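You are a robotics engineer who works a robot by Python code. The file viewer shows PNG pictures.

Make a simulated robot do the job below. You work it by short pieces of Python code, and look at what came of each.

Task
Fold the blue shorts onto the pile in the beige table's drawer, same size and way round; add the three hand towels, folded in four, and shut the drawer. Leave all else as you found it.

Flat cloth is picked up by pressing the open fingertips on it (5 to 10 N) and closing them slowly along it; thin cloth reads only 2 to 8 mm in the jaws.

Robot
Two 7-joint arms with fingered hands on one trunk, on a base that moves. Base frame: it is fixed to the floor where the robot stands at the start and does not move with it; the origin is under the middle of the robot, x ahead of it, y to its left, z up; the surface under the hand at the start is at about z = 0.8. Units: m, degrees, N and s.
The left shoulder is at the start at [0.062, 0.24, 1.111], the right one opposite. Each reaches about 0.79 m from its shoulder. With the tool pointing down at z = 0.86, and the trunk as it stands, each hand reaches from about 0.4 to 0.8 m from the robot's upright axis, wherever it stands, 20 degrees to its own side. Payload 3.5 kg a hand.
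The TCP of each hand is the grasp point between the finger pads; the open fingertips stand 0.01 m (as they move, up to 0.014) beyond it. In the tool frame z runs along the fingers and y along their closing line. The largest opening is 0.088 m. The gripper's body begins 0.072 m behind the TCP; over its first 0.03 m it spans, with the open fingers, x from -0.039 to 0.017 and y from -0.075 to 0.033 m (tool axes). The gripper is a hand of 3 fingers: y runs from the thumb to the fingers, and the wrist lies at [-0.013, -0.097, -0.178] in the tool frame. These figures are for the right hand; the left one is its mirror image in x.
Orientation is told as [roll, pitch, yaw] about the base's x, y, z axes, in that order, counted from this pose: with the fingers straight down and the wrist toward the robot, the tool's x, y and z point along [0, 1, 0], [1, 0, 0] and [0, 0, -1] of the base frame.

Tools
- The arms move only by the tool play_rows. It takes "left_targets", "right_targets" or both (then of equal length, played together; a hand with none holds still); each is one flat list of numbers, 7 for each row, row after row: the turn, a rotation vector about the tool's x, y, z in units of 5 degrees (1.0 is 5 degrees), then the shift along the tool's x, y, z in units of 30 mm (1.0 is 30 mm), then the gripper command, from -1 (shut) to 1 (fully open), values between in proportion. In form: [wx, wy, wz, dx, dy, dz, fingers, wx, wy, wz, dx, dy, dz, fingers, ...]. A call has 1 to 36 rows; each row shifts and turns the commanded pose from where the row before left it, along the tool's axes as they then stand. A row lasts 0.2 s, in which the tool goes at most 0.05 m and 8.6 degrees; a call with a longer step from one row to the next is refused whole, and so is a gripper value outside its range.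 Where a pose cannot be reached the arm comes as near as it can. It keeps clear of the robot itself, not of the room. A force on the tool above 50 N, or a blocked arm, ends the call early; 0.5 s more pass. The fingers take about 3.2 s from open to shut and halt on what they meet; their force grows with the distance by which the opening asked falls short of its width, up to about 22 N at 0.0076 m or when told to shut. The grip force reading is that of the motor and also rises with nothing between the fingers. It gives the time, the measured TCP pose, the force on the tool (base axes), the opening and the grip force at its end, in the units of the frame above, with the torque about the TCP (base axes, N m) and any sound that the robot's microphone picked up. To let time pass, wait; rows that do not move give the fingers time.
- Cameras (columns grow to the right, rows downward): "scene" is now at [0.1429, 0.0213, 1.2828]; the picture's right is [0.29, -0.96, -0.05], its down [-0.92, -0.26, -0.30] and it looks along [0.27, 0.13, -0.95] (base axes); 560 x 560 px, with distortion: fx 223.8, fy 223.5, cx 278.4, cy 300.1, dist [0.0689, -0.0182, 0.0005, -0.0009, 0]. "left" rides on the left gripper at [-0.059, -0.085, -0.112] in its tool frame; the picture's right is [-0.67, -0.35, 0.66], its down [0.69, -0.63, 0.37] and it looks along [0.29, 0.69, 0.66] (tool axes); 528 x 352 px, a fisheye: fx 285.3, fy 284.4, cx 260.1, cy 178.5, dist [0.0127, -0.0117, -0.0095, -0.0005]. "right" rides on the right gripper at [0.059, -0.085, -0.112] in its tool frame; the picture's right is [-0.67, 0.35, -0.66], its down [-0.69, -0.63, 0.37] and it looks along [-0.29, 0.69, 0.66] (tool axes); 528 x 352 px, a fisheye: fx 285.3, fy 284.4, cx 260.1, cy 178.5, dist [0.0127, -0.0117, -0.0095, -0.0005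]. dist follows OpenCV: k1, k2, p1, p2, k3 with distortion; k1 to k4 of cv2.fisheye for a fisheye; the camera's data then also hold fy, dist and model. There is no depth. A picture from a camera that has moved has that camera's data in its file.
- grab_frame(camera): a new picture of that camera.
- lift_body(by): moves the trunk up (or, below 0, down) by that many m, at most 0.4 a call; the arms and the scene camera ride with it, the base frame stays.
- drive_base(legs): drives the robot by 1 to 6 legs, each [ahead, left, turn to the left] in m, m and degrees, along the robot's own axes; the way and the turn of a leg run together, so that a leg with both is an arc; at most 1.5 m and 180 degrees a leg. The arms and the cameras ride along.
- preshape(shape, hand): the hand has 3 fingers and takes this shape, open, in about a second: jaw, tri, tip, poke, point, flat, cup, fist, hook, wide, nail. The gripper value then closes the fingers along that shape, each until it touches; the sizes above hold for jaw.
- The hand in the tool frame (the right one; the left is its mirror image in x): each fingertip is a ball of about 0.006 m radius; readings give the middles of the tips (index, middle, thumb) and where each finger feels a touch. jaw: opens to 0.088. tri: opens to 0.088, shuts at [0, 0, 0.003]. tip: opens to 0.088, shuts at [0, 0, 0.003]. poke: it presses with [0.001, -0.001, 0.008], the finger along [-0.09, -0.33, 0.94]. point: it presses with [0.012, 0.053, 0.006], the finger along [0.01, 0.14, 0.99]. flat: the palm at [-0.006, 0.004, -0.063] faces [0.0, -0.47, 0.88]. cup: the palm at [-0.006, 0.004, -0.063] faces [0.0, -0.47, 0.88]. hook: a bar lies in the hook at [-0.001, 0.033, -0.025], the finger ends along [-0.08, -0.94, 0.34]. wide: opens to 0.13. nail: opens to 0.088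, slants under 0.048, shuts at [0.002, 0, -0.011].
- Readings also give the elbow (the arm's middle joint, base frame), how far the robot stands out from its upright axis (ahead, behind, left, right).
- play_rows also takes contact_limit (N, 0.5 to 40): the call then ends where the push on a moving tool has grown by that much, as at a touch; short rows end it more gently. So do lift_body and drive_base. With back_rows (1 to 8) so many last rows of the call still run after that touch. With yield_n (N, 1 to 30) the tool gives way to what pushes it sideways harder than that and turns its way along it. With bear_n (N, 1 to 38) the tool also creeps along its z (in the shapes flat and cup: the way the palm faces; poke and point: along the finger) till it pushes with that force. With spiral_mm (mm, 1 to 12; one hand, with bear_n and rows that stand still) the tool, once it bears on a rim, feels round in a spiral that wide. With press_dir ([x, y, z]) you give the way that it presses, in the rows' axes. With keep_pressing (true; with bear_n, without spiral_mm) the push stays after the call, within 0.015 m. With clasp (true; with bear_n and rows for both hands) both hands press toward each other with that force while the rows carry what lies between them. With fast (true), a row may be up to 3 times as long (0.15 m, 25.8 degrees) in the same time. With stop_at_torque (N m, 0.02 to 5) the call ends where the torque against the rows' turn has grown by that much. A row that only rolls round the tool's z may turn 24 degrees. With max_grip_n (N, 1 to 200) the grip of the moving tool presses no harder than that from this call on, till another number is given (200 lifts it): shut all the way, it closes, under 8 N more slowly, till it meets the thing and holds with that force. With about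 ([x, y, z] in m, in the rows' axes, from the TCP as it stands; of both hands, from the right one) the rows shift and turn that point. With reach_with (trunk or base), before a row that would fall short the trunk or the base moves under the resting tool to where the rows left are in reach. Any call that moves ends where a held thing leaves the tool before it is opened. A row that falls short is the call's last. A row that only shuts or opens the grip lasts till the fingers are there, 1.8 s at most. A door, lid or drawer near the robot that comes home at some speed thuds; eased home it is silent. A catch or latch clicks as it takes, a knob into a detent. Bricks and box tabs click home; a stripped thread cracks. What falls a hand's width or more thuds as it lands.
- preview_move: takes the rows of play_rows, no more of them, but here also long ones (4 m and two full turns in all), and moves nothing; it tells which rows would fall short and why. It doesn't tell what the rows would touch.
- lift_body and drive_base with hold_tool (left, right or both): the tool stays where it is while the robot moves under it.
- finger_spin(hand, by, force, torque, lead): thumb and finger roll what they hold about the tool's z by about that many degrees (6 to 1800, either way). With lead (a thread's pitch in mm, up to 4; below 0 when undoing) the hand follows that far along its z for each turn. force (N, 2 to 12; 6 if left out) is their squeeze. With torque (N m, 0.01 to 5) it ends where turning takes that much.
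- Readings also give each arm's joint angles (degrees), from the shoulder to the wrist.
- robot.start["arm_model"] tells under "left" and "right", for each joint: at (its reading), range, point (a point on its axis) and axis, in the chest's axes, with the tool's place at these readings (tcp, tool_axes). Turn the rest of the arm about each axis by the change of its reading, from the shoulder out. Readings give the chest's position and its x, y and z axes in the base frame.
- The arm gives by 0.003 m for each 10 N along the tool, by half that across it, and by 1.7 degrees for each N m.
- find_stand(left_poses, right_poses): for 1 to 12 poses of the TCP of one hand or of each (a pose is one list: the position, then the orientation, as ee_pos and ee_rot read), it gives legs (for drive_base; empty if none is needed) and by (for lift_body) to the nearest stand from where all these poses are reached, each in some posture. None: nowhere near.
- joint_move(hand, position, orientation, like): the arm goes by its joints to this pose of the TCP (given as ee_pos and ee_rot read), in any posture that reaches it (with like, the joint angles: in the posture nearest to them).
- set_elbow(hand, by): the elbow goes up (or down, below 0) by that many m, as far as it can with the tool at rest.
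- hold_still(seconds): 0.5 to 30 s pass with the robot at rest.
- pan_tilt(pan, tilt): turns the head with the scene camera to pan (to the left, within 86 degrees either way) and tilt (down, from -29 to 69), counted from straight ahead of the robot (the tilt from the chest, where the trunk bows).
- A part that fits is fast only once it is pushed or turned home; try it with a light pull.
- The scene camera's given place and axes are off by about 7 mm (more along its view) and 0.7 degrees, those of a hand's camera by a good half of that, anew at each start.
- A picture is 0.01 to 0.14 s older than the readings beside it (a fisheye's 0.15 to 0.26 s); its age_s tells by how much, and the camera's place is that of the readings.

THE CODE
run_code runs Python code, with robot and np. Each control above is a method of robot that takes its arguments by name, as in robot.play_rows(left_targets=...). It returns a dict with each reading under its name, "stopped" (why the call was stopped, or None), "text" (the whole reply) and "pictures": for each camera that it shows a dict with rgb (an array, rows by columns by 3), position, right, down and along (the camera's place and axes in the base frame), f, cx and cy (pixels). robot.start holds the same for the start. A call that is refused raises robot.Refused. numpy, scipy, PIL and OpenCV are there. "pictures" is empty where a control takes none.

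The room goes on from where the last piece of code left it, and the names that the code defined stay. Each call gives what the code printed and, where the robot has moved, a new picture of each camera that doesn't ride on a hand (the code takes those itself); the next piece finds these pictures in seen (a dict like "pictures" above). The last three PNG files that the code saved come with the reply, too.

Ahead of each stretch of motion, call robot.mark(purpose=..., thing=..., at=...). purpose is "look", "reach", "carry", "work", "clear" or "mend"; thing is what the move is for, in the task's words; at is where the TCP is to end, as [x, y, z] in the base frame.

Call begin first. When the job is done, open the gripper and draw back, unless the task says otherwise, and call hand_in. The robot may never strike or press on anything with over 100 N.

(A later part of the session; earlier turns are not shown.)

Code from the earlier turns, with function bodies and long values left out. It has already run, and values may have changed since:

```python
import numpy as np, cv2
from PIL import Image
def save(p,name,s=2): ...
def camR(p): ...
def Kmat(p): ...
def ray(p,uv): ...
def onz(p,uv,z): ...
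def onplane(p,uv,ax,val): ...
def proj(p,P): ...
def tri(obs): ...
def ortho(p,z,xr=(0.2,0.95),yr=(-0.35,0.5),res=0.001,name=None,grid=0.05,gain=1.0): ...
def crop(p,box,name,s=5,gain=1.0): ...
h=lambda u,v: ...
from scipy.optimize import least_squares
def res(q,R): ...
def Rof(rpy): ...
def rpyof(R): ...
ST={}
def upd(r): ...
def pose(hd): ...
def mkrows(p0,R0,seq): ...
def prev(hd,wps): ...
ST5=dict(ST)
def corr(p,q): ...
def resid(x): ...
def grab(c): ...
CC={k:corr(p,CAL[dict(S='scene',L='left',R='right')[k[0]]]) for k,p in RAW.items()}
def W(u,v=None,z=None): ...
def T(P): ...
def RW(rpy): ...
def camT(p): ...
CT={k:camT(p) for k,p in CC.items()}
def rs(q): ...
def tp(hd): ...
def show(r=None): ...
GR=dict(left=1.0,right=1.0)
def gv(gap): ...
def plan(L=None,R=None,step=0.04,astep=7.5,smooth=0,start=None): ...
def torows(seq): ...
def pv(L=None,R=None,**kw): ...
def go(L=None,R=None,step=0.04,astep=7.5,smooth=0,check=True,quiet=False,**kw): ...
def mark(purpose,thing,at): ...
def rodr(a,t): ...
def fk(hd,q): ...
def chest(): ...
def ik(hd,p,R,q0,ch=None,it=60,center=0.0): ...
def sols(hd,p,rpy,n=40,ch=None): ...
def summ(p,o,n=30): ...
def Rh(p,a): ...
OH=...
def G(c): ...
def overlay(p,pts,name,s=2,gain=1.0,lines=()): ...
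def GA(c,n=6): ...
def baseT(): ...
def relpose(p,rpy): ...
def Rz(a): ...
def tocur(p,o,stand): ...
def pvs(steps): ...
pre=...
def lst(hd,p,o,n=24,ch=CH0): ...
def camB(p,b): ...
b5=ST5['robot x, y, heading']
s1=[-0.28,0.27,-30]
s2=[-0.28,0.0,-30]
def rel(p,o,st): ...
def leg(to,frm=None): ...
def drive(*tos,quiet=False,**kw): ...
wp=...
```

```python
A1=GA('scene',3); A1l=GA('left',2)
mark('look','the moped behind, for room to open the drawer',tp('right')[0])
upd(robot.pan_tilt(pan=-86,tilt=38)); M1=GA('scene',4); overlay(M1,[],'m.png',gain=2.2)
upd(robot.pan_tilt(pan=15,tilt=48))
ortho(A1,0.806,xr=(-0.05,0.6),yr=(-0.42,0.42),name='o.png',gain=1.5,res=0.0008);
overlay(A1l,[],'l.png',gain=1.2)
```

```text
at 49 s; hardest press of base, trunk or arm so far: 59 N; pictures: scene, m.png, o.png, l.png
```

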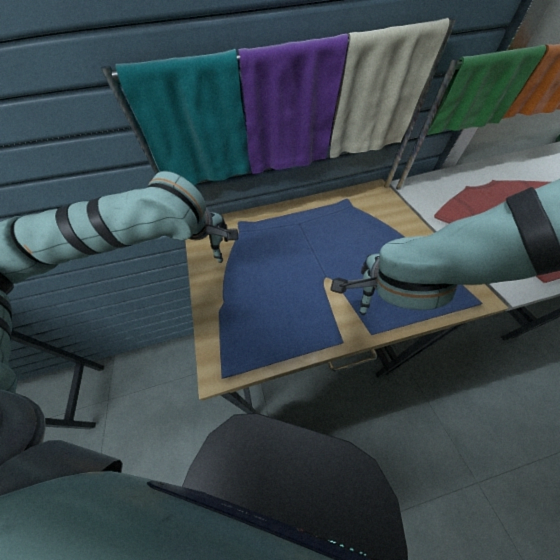

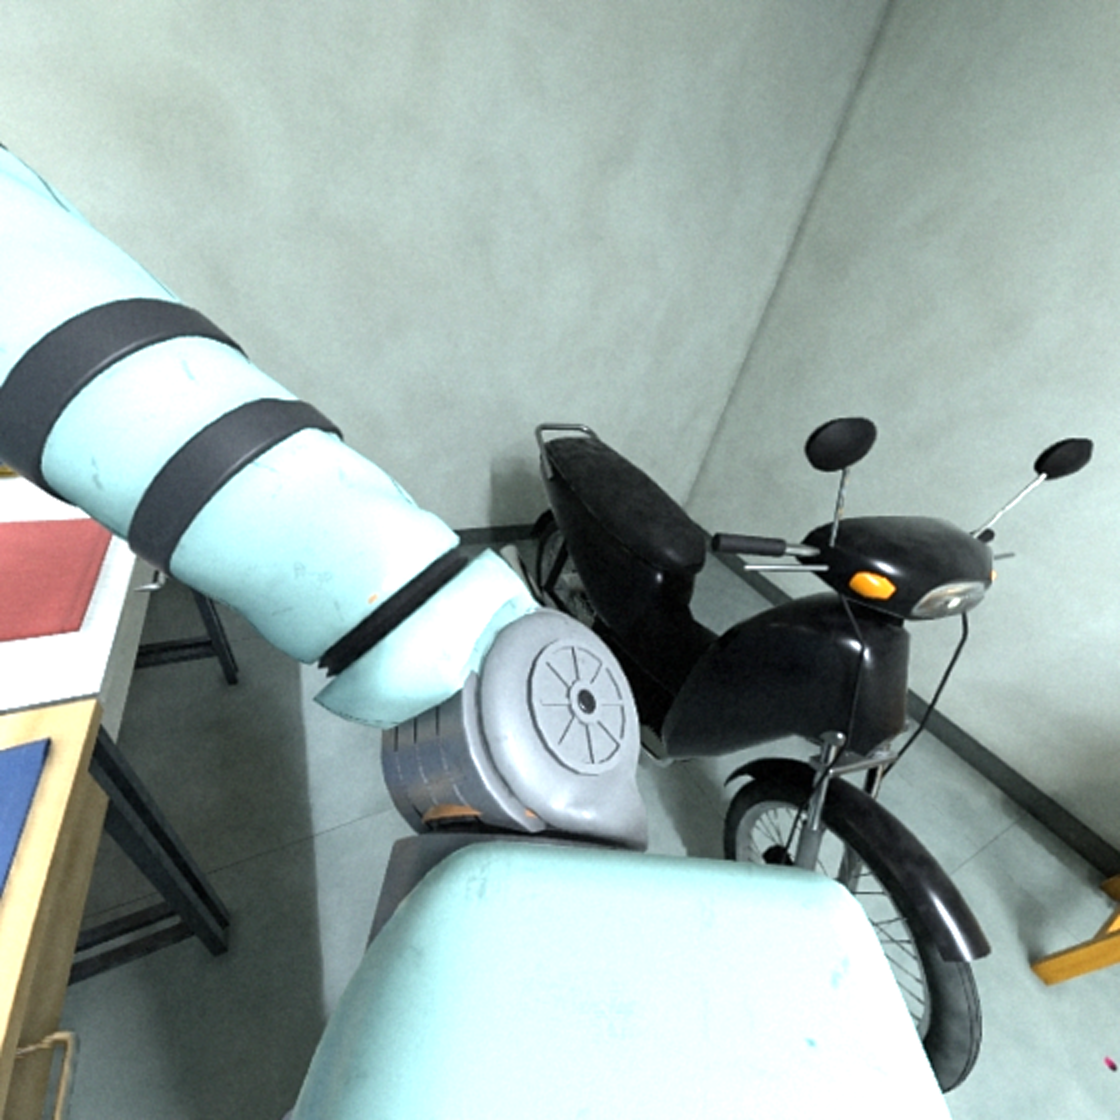

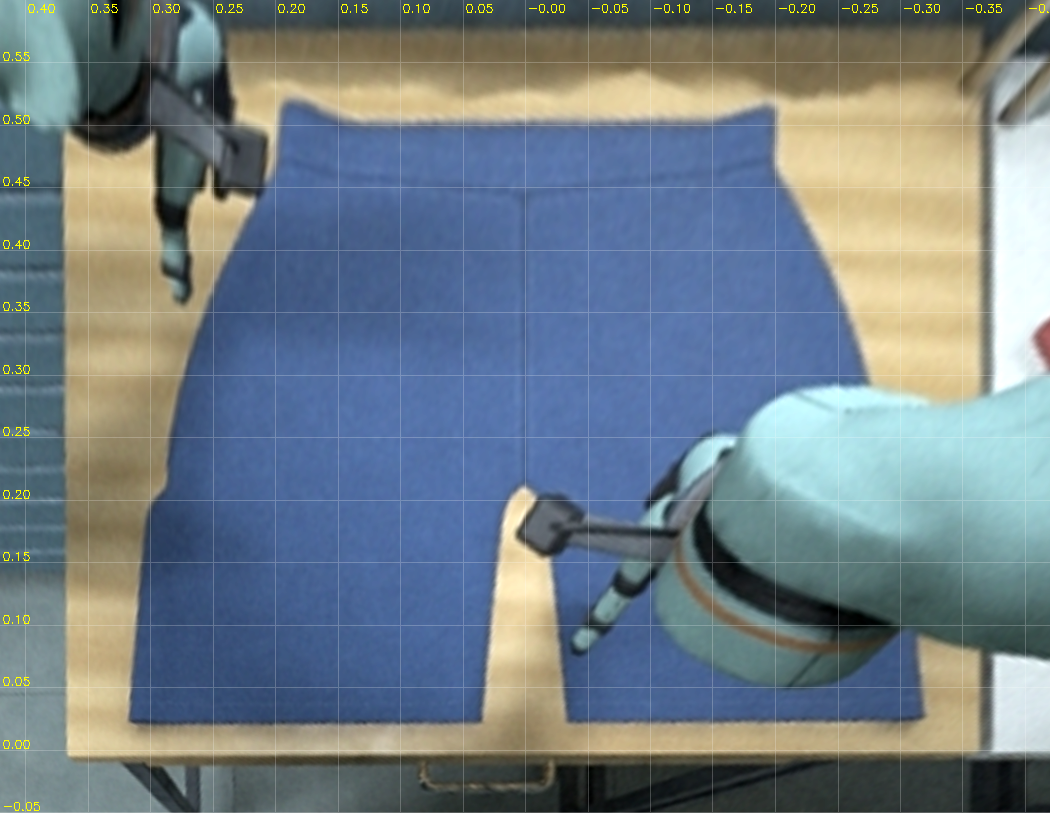

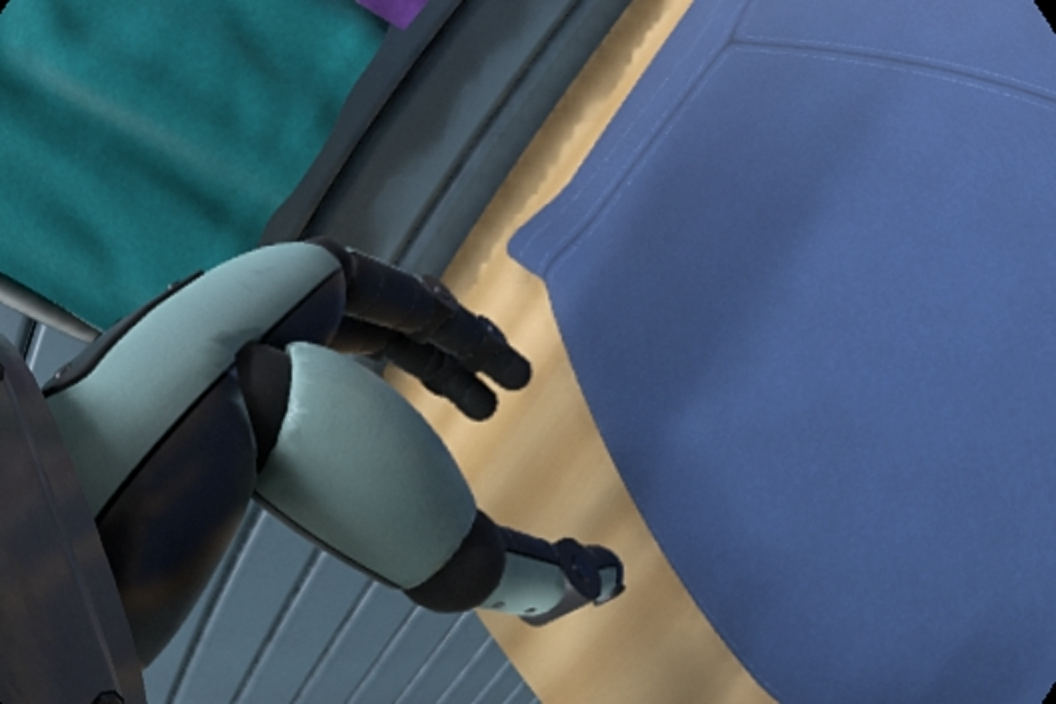

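```python
print('rack near',tri([(CT['S4'],h(886,545)),(M1,h(538,428))]),'rack far',tri([(CT['S4'],h(970,560)),(M1,h(589,429))]))
print('mudguard',tri([(CT['S3'],h(85,1000)),(M1,h(968,957))]))
print('seat nose',tri([(CT['S4'],h(1070,892)),(M1,h(660,577))]))
print('exhaust end',tri([(CT['S4'],h(765,664)),(M1,h(509,547))]))
for uc in(-1.05,-1.09,-1.13):
    def f(x):
        a=proj(M1,[[uc+x[0],x[1],x[2]],[uc-x[0],x[1],x[2]]]); return (a-[h(840,445),h(1064,458)]).ravel()
    s=least_squares(f,[0.25,-0.1,1.15]); 
    def g(x):
        a=proj(M1,[[uc+x[0],x[1],x[2]],[uc-x[0],x[1],x[2]]]); return (a-[h(745,567),h(1014,554)]).ravel()
    s2_=least_squares(g,[0.3,-0.1,1.0]); zc=s2_.x[2]
    print(uc,'mirror',s.x,s.cost,'lever',s2_.x,s2_.cost,'grip end',onz(M1,[h(714,542)],zc+0.01))
print('shield/foot',[onz(M1,[h(663,757),h(665,725)],z) for z in(0.25,0.35)], 'tyre',onplane(M1,[h(980,1040)],0,-1.09))
```

```text
rack near (array([-0.9967, -1.297 ,  0.8111]), [0.0021, 0.0021]) rack far (array([-1.2383, -1.3396,  0.7994]), [0.0007, 0.0007])
mudguard (array([-1.0739,  0.3048,  0.5603]), [0.0004, 0.0004])
seat nose (array([-1.0833, -0.5834,  0.6599]), [0.0015, 0.0015])
exhaust end (array([-0.9446, -1.2992,  0.312 ]), [0.007, 0.007])
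-1.05 mirror [ 0.2868 -0.131   1.2084] 17.6767295906096 lever [ 0.3428 -0.1167  1.053 ] 76.96507927292387 grip end [[-0.7119 -0.1893  1.063 ]]
-1.09 mirror [ 0.3011 -0.1455  1.2023] 17.676729590601624 lever [ 0.3598 -0.1305  1.0392] 76.96507927284178 grip end [[-0.7359 -0.2073  1.0492]]
-1.13 mirror [ 0.3154 -0.16    1.1962] 17.67672959060071 lever [ 0.3769 -0.1443  1.0254] 76.96507927286976 grip end [[-0.76   -0.2254  1.0354]]
shield/foot [array([[-1.032 , -0.2753,  0.25  ],
       [-1.1077, -0.3634,  0.25  ]]), array([[-0.9592, -0.235 ,  0.35  ],
       [-1.028 , -0.3149,  0.35  ]])] tyre [[-1.09    0.3971  0.4424]]
at 49 s; hardest press of base, trunk or arm so far: 59 N; pictures: none, as the robot has not moved
```

```python
OF=[0,0,-5]; ON=[0,0,12]
PF=np.array([0.453,0.175,0.826]); PN=np.array([0.071,0.294,0.826])
mark('reach','the blue shorts',PF)
Lw=[(PF+[-0.03,0.01,0.035],OF,gv(0.06)),(PF,OF,None,3)]
Rw=[(PN+[0.02,-0.03,0.045],ON,gv(0.06)),(PN,ON,None,3)]
s2=[-0.275,0.01,-30]
print(pvs([(baseT(),(PF,OF),(PN,ON)),(baseT(),([0.453,0.135,0.89],OF),([0.075,0.2,0.97],ON)),(s2,([0.453,-0.15,0.87],OF),([0.075,-0.2,0.94],ON)),(s2,([0.453,-0.18,0.82],OF),([0.07,-0.3,0.82],ON))]))
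r=go(L=Lw,R=Rw,smooth=1)
def hands(gain=1.3,extra=None):
    l=G('left'); r_=G('right'); im=np.concatenate([l['rgb'],r_['rgb']],1)
    im=np.clip(im*float(gain),0,255).astype(np.uint8); Image.fromarray(cv2.resize(im,None,fx=1.5,fy=1.5,interpolation=cv2.INTER_CUBIC)).save('h.png'); return l,r_
l,r_=hands(); s=G('scene'); overlay(s,[],'s.png',gain=1.3)
```

```text
every row is in reach
t 52.1 stopped: None
left [0.4533 0.1744 0.8259] [-0.2 -0.2 -5.3] F [-1.8  0.4 -0.5] gap 0.0599 gf 0.1 elb [0.2   0.441 1.017] [66.1, 44.9, -49.0, 70.2, 59.9, -84.5, 87.9]
right [0.0702 0.2938 0.8274] [ 0.1  0.1 11.9] F [-4.   1.3 -2. ] gap 0.0596 gf 0.0 elb [-0.02   0.025  1.17 ] [116.8, 1.0, -102.2, 108.0, -153.6, 72.0, -89.9]
base [-0.2736  0.2803] -30.4 chest [-0.2514  0.2667  1.1152] [-0.195, 0.26] [0.74, 0.24, 0.46, 0.31]
  > left joints allow a turn about the tool's z of: [80.0, -60.0]
  > right joints allow a turn about the tool's z of: [0.0, -50.0]
  > hardest press of base, trunk or arm so far: 59 N
  > stops so far: 1
at 52 s; hardest press of base, trunk or arm so far: 59 N; pictures: scene, h.png, s.png
```

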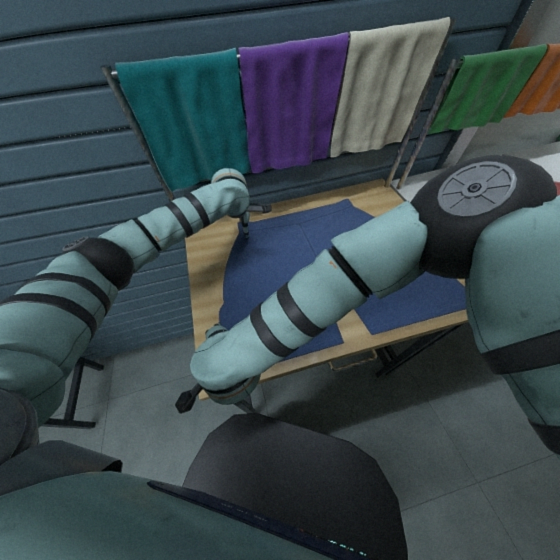

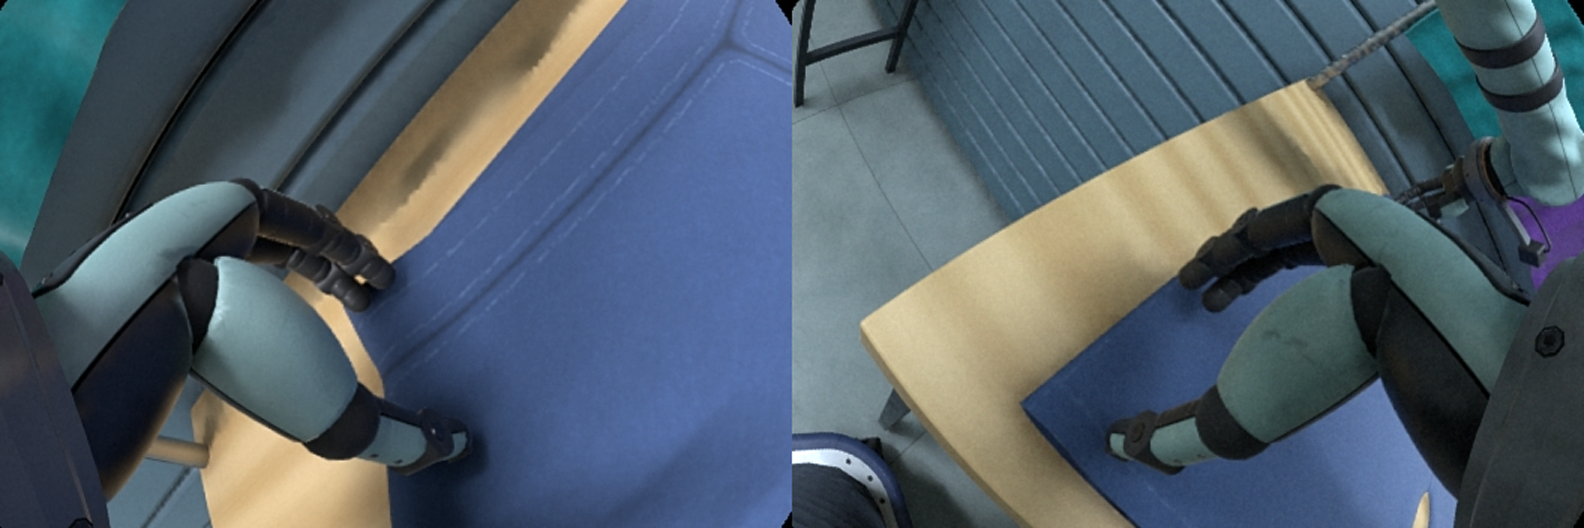

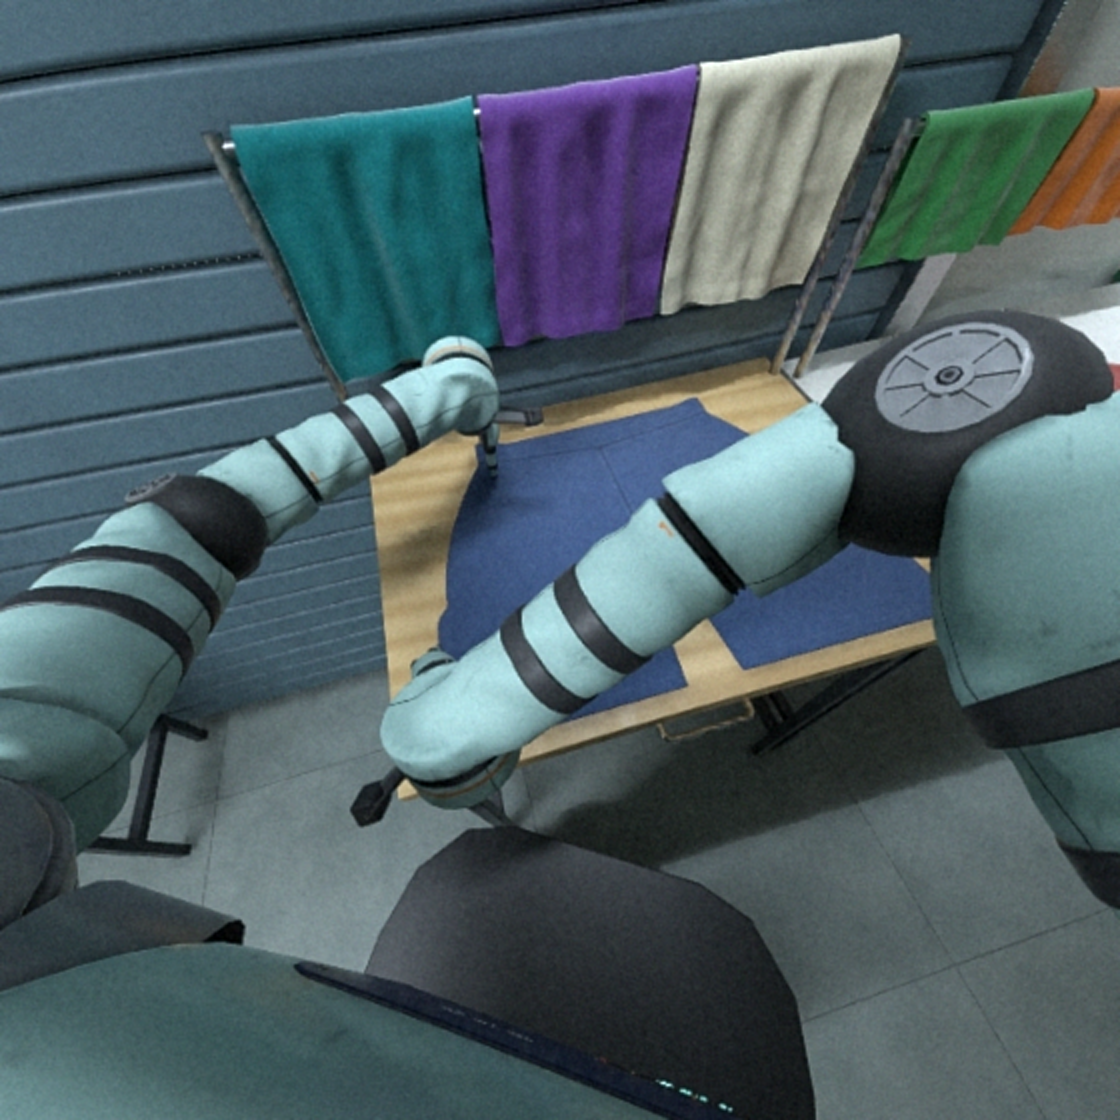

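```python
def pinch(hds,n=6,hold=6,close=11,end=3,**kw):
    rows={}
    for hd in hds:
        g0=GR[hd]; gs=[g0]*hold+list(np.linspace(g0,-1,close+1)[1:])+[-1]*end
        rows[hd+'_targets']=[x for g in gs for x in (0,0,0,0,0,0,float(g))]; GR[hd]=-1
    r=upd(robot.play_rows(**rows,bear_n=n,**kw)); show(r); return r
mark('work','the blue shorts, pinching the left edge',PF-[0,0,0.012])
r=pinch(['left','right'])
l,r_=hands(1.5)
```

```text
t 64.1 stopped: stopped in row 19 (right hand): the held thing left the tool; the commanded pose is now the measured one
left [0.4532 0.1742 0.8118] [-0.3 -0.4 -5.3] F [-0.4 -0.7  0.6] gap 0.0052 gf 21.5 elb [0.198 0.438 1.01 ] [65.1, 44.0, -49.3, 68.8, 57.9, -82.2, 87.5]
right [0.071  0.2938 0.8115] [-0.  -0.1 11.9] F [-2.   0.1  7.1] gap 0.0 gf 0.1 elb [-0.019  0.028  1.158] [115.2, -0.5, -104.1, 106.5, -155.7, 71.4, -88.6]
base [-0.2736  0.2803] -30.4 chest [-0.252   0.2667  1.1152] [-0.194, 0.261] [0.72, 0.24, 0.45, 0.31]
  > left_mean force: [-0.61, -0.37, 4.98]
  > right_mean force: [-2.35, 1.63, 4.48]
  > left joints allow a turn about the tool's z of: [80.0, -50.0]
  > right joints allow a turn about the tool's z of: [0.0, -50.0]
  > hardest press of base, trunk or arm so far: 59 N
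  > stops so far: 1
  > stopped in row 19 (right hand): the held thing left the tool; the commanded pose is now the measured one
at 64 s; hardest press of base, trunk or arm so far: 59 N; pictures: scene, h.png
```

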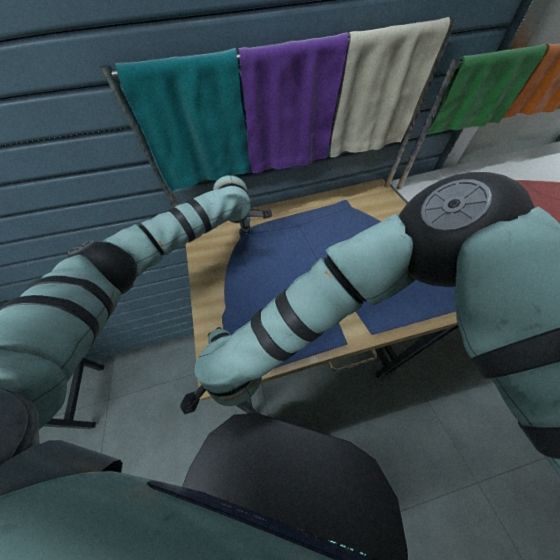

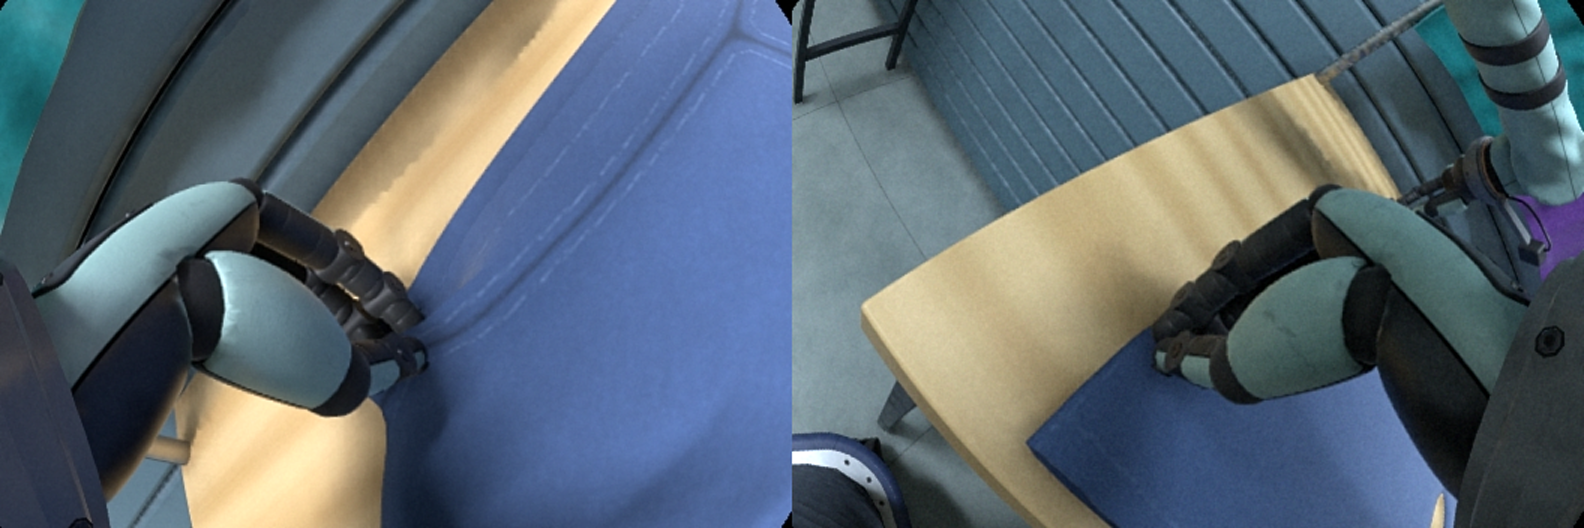

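```python
mark('mend','the blue shorts, a new pinch at the hem corner',[0.083,0.29,0.812])
PN=np.array([0.083,0.29,0.822])
r=go(R=[([0.075,0.293,0.824],ON,-1,2),(PN,ON,1,2),(None,None,1,2)],quiet=True)
r=go(R=[(None,None,1,3)]) if ST['right_finger_gap']<0.08 else show(r)
r_=G('right'); overlay(r_,[],'r.png',gain=1.5)
```

```text
t 65.6 stopped: None
left [0.4532 0.1743 0.8118] [-0.3 -0.4 -5.3] F [-0.4 -0.6  1. ] gap 0.0037 gf 22.3 elb [0.198 0.438 1.01 ] [65.1, 44.0, -49.3, 68.9, 57.9, -82.3, 87.5]
right [0.0826 0.2901 0.8194] [ 0.   0.  11.9] F [-2.6  0.6  1.7] gap 0.0869 gf 0.1 elb [-0.02   0.023  1.164] [115.7, 0.9, -103.4, 105.4, -153.4, 69.6, -90.6]
base [-0.2736  0.2803] -30.4 chest [-0.2518  0.2668  1.1153] [-0.194, 0.261] [0.72, 0.24, 0.45, 0.31]
  > left_mean force: [-0.6, -0.51, 1.13]
  > right_mean force: [-2.39, 0.81, 1.24]
  > right joints allow a turn about the tool's z of: [0.0, -50.0]
  > hardest press of base, trunk or arm so far: 59 N
  > stops so far: 1
at 66 s; hardest press of base, trunk or arm so far: 59 N; pictures: scene, r.png
```

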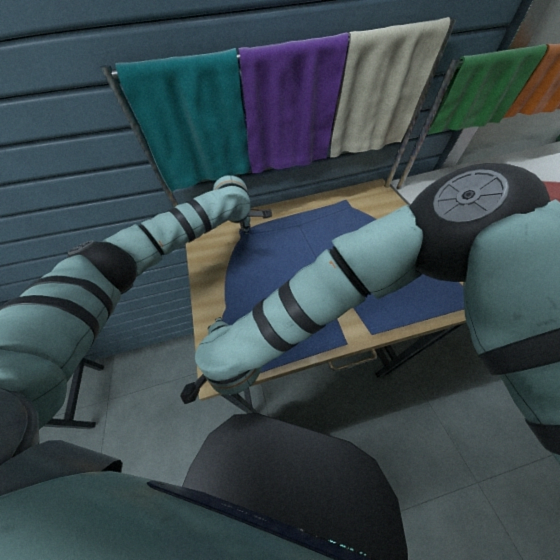

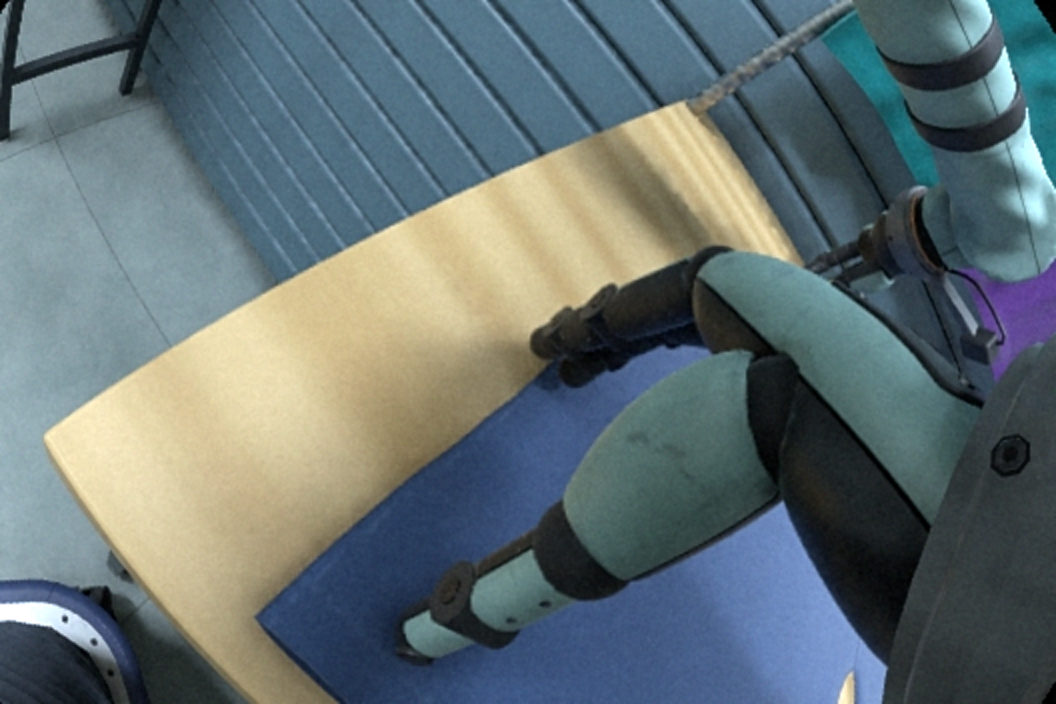

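```python
print(onz(r_,[h(257,617),h(400,487),h(540,372),h(330,700)],0.806))
p,Q=tp('right'); print([p+Q@np.array(f) for f in ST['right_fingertips']])
ON=[0,0,3]; PN=np.array([0.083,0.283,0.817])
r=go(R=[(PN,ON,1,2)],quiet=True)
r=pinch(['right'],n=8,hold=4,close=16,end=3)
l,r_=hands(1.5)
```

```text
[[0.0101 0.3067 0.806 ]
 [0.0606 0.3043 0.806 ]
 [0.1317 0.2973 0.806 ]
 [0.0081 0.2815 0.806 ]]
[array([0.1291, 0.3045, 0.8166]), array([0.1332, 0.2923, 0.8163]), array([0.0336, 0.2796, 0.8182])]
t 74.6 stopped: None
left [0.4527 0.1742 0.8118] [-0.3 -0.4 -5.3] F [-1.8  0.5  1.4] gap 0.0037 gf 21.5 elb [0.199 0.439 1.009] [65.1, 44.1, -49.3, 69.1, 58.0, -82.4, 87.5]
right [0.0837 0.2832 0.8099] [-0.1 -0.3  3.1] F [-2.9 -2.   8.3] gap 0.0081 gf 21.9 elb [-0.018  0.029  1.151] [114.2, -1.0, -103.5, 104.0, -154.9, 77.1, -86.9]
base [-0.2736  0.2803] -30.4 chest [-0.2522  0.2664  1.1144] [-0.194, 0.261] [0.72, 0.24, 0.45, 0.31]
  > left_mean force: [-1.25, 0.45, 1.34]
  > right_mean force: [-1.85, 0.41, 6.67]
  > right joints allow a turn about the tool's z of: [0.0, -60.0]
  > hardest press of base, trunk or arm so far: 59 N
  > stops so far: 1
at 75 s; hardest press of base, trunk or arm so far: 59 N; pictures: scene, h.png
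```

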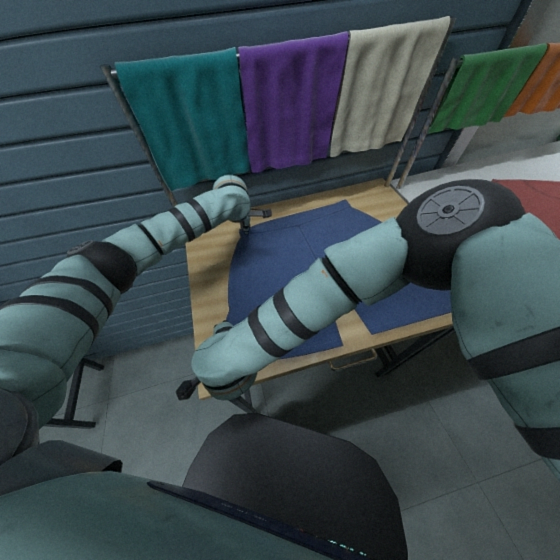

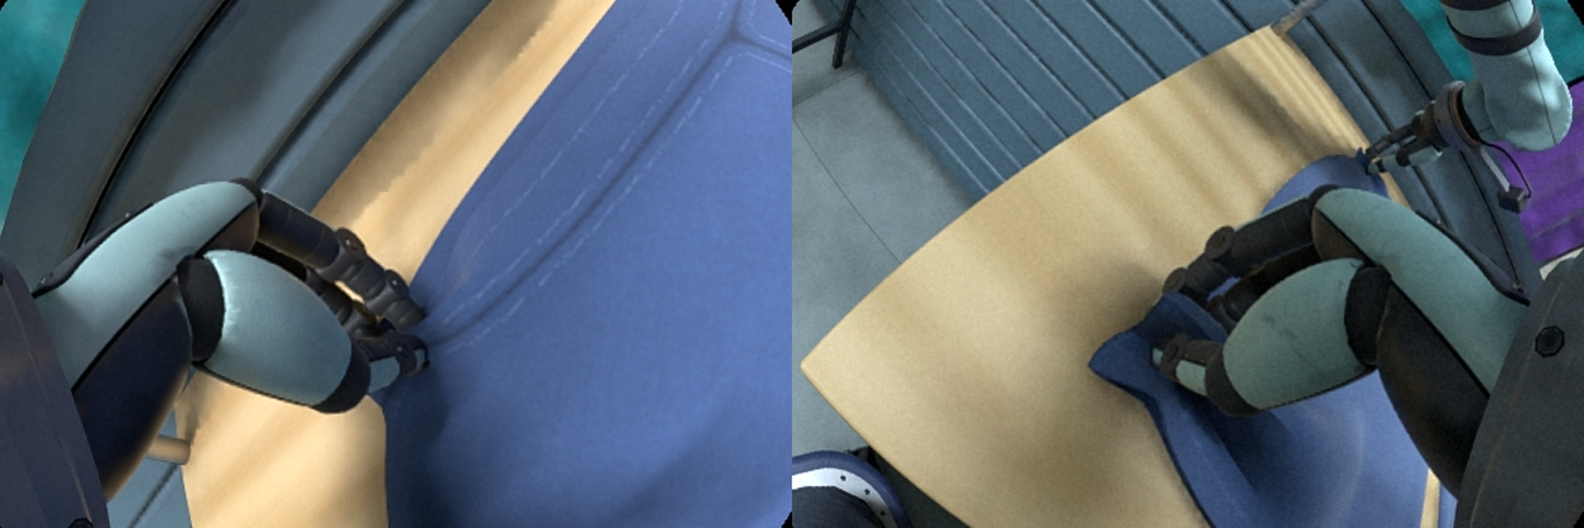

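```python
mark('work','the blue shorts, folding the left half over',[0.09,0.19,0.97])
r=go(L=[([0.451,0.17,0.835],OF,-1,3),([0.448,0.125,0.895],OF,-1)],R=[([0.085,0.275,0.845],[0,0,5],-1,3),([0.092,0.19,0.975],[0,0,15],-1)],step=0.025,smooth=1)
l,r_=hands(1.5); s=G('scene'); overlay(s,[],'s.png',gain=1.3)
```

```text
t 77.1 stopped: None
left [0.4482 0.1251 0.8943] [ 0.3  0.1 -5.3] F [-1.4  0.5 -2.1] gap 0.0041 gf 22.2 elb [0.207 0.395 1.045] [75.1, 39.8, -46.6, 65.9, 65.1, -95.5, 89.5]
right [0.0916 0.1889 0.9723] [ 0.1  0.2 15.1] F [-2.7  2.1 -2.8] gap 0.0041 gf 22.7 elb [-0.085 -0.096  1.269] [125.9, 32.0, -93.2, 121.1, -130.4, 62.7, -111.9]
base [-0.2736  0.2803] -30.4 chest [-0.2514  0.2652  1.1143] [-0.194, 0.261] [0.74, 0.24, 0.42, 0.3]
  > left joints allow a turn about the tool's z of: [80.0, -50.0]
  > right joints allow a turn about the tool's z of: [70.0, -40.0]
  > hardest press of base, trunk or arm so far: 59 N
  > stops so far: 1
at 78 s; hardest press of base, trunk or arm so far: 59 N; pictures: scene, h.png, s.png
```

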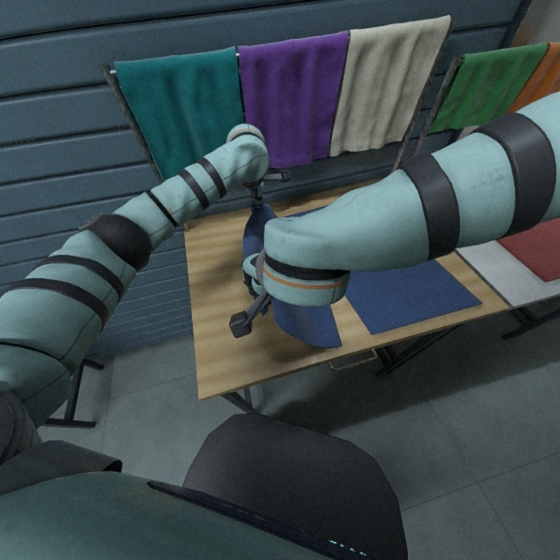

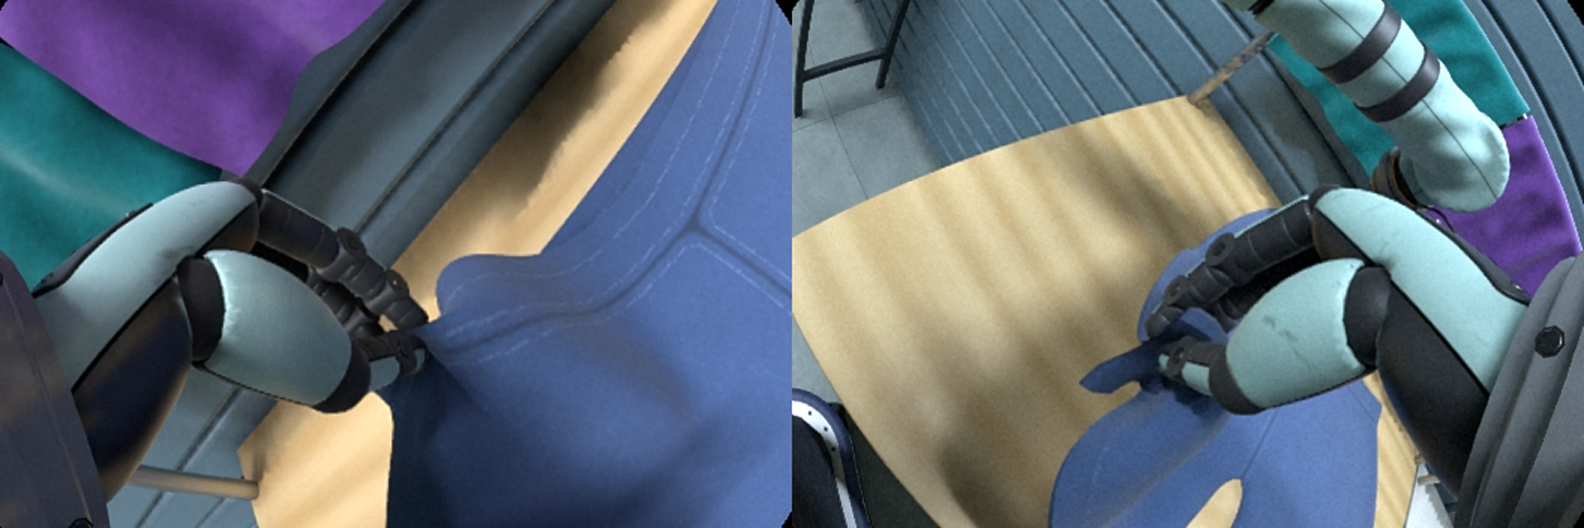

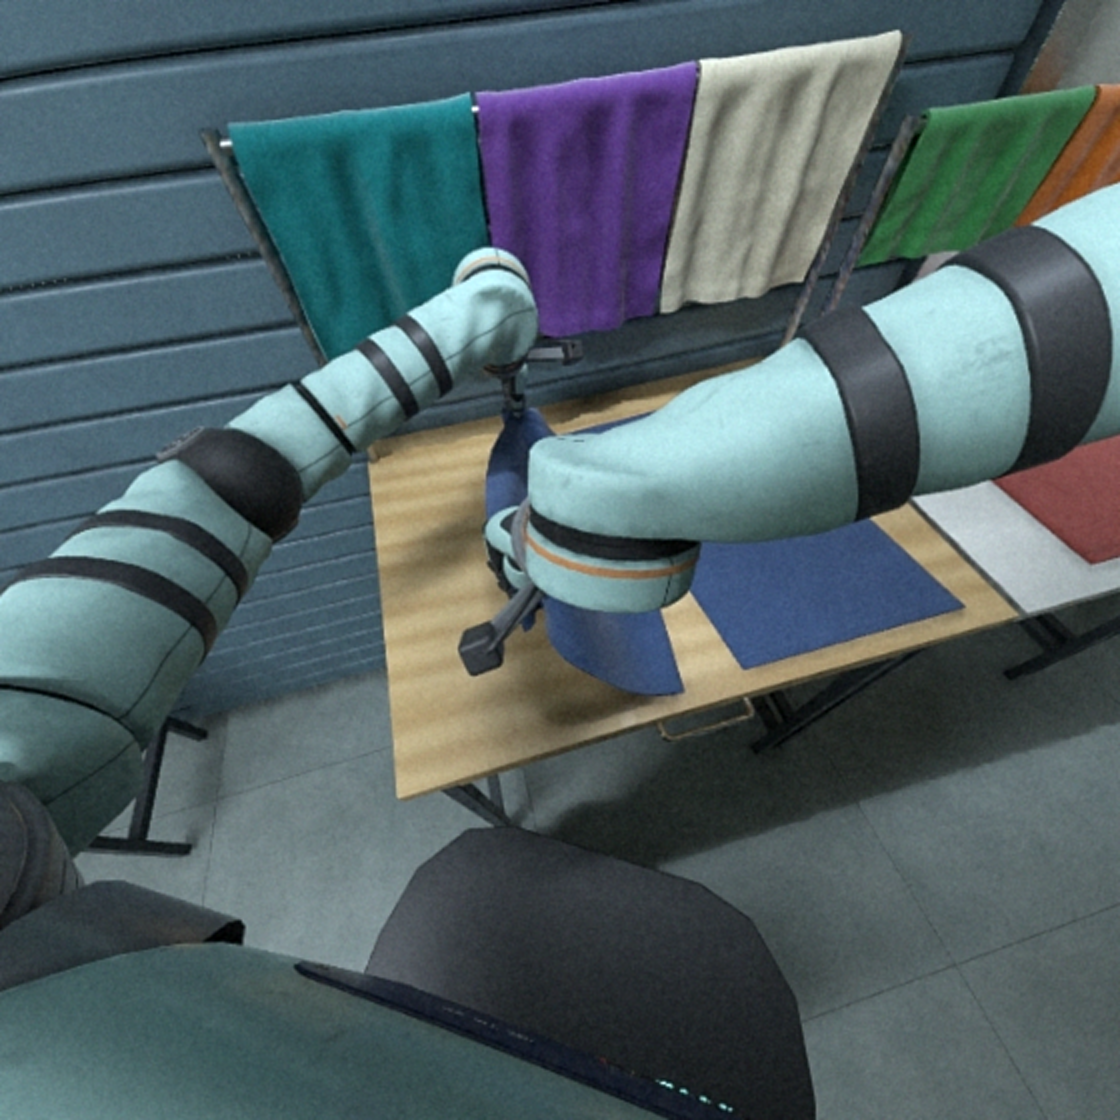

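```python
mark('work','the blue shorts, folding the left half over',[0.09,-0.055,0.97])
r=drive([-0.277,0.04,-30.4])
l,r_=hands(1.5); s=G('scene'); overlay(s,[],'s.png',gain=1.3)
```

```text
[[0.1187, -0.209, 0.0]] dt 2.9
t 80.0 stopped: None
left [ 0.4431 -0.1182  0.8937] [ 0.3  0.1 -5.2] F [-1.1  0.  -1.1] gap 0.0041 gf 22.0 elb [0.2   0.152 1.045] [75.1, 39.7, -46.6, 65.8, 65.0, -95.4, 89.4]
right [ 0.0867 -0.0544  0.9718] [ 0.3  0.2 15.1] F [-1.3  1.  -0.1] gap 0.003 gf 22.0 elb [-0.089 -0.34   1.268] [125.7, 32.0, -93.2, 121.1, -130.5, 62.6, -111.8]
base [-0.2817  0.0325] -30.6 chest [-0.2566  0.0212  1.1143] [-0.193, 0.261] [0.74, 0.26, 0.42, 0.3]
  > hardest press of base, trunk or arm so far: 59 N
  > stops so far: 1
at 80 s; hardest press of base, trunk or arm so far: 59 N; pictures: scene, h.png, s.png
```

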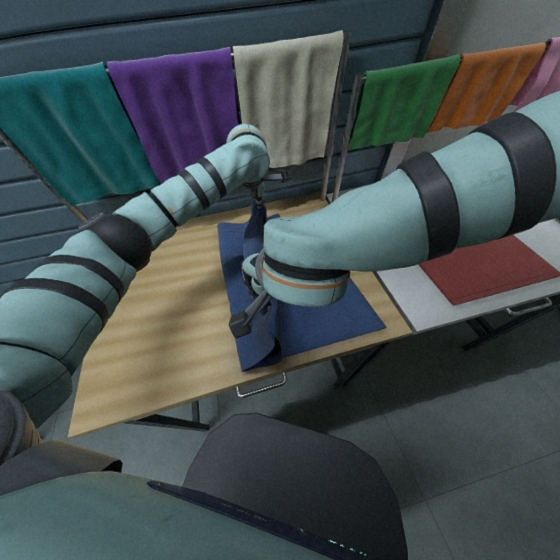

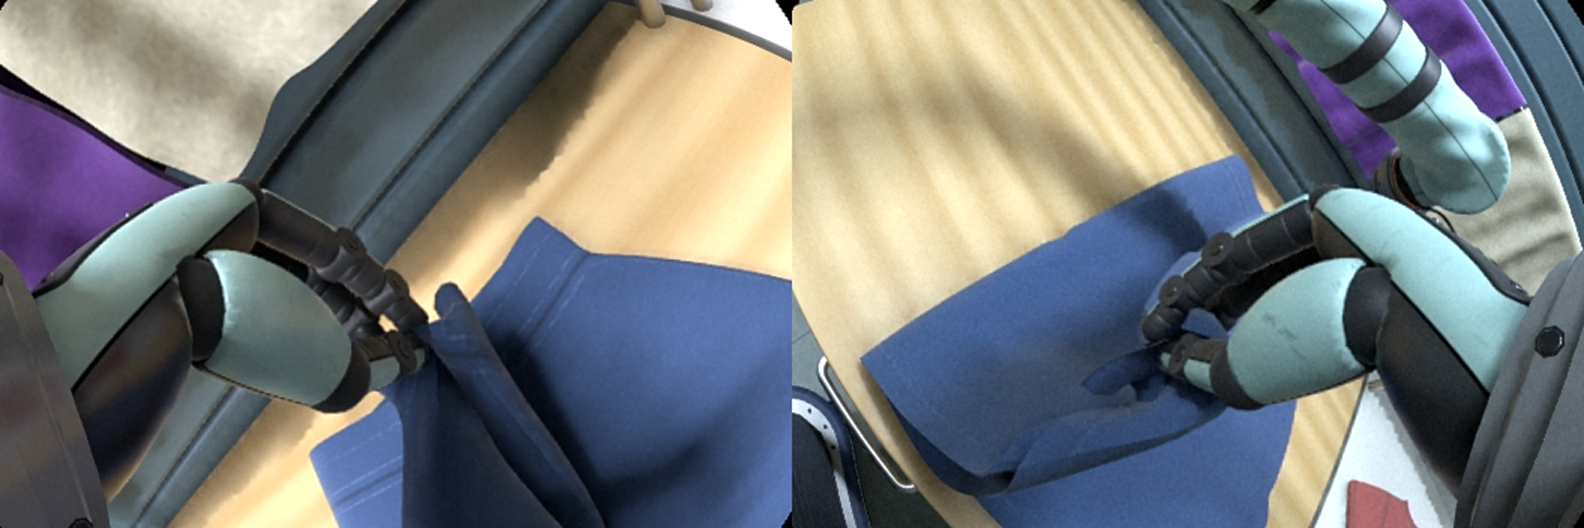

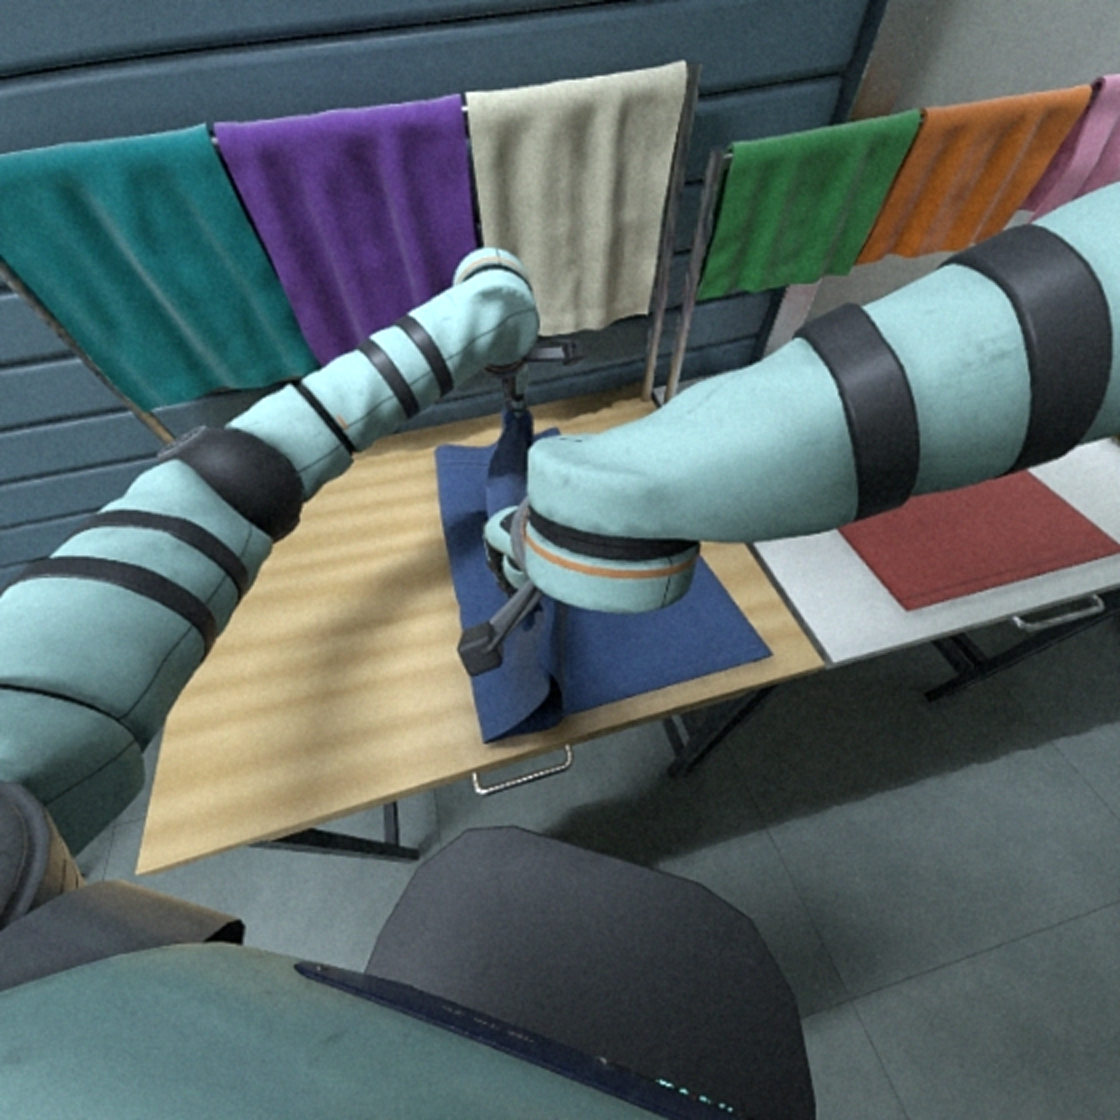

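```python
mark('work','the blue shorts, folding the left half over',[0.083,-0.275,0.83])
Lw=[([0.448,-0.13,0.88],[0,-3,-8],-1),([0.452,-0.158,0.845],[0,-6,-10],-1)]
Rw=[([0.085,-0.17,0.945],[0,0,15],-1),([0.08,-0.258,0.865],[8,0,12],-1)]
print(pv(L=Lw+[([0.455,-0.18,0.82],[0,-8,-10],-1)],R=Rw+[([0.08,-0.31,0.82],[15,0,8],-1)]))
r=go(L=Lw,R=Rw,step=0.025,smooth=1)
l,r_=hands(1.5); s=G('scene'); overlay(s,[],'s.png',gain=1.3)
def top(s,z=0.81,name='o.png',**k): ortho(s,z,xr=(-0.05,0.6),yr=(-0.42,0.42),name=name,gain=1.5,res=0.0008,**k)
top(s)
```

```text
8 rows; every row is in reach
t 82.9 stopped: None
left [ 0.4513 -0.1578  0.8458] [-0.2 -6.1 -9.8] F [-2.8 -1.2  0.5] gap 0.0041 gf 22.1 elb [0.188 0.124 1.024] [74.1, 33.1, -51.2, 57.7, 51.4, -79.0, 84.7]
right [ 0.08   -0.2579  0.8655] [ 8.   0.  11.9] F [-1.   2.6 -0.7] gap 0.003 gf 21.9 elb [-0.199 -0.478  1.183] [102.8, 61.5, -105.5, 120.7, -133.4, 34.7, -125.8]
base [-0.2817  0.0325] -30.5 chest [-0.2569  0.0214  1.1143] [-0.193, 0.261] [0.77, 0.26, 0.39, 0.48]
  > left joints allow a turn about the tool's z of: [70.0, -40.0]
  > right joints allow a turn about the tool's z of: [360.0, -10.0]
  > hardest press of base, trunk or arm so far: 59 N
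  > stops so far: 1
at 83 s; hardest press of base, trunk or arm so far: 59 N; pictures: scene, h.png, s.png, o.png
```

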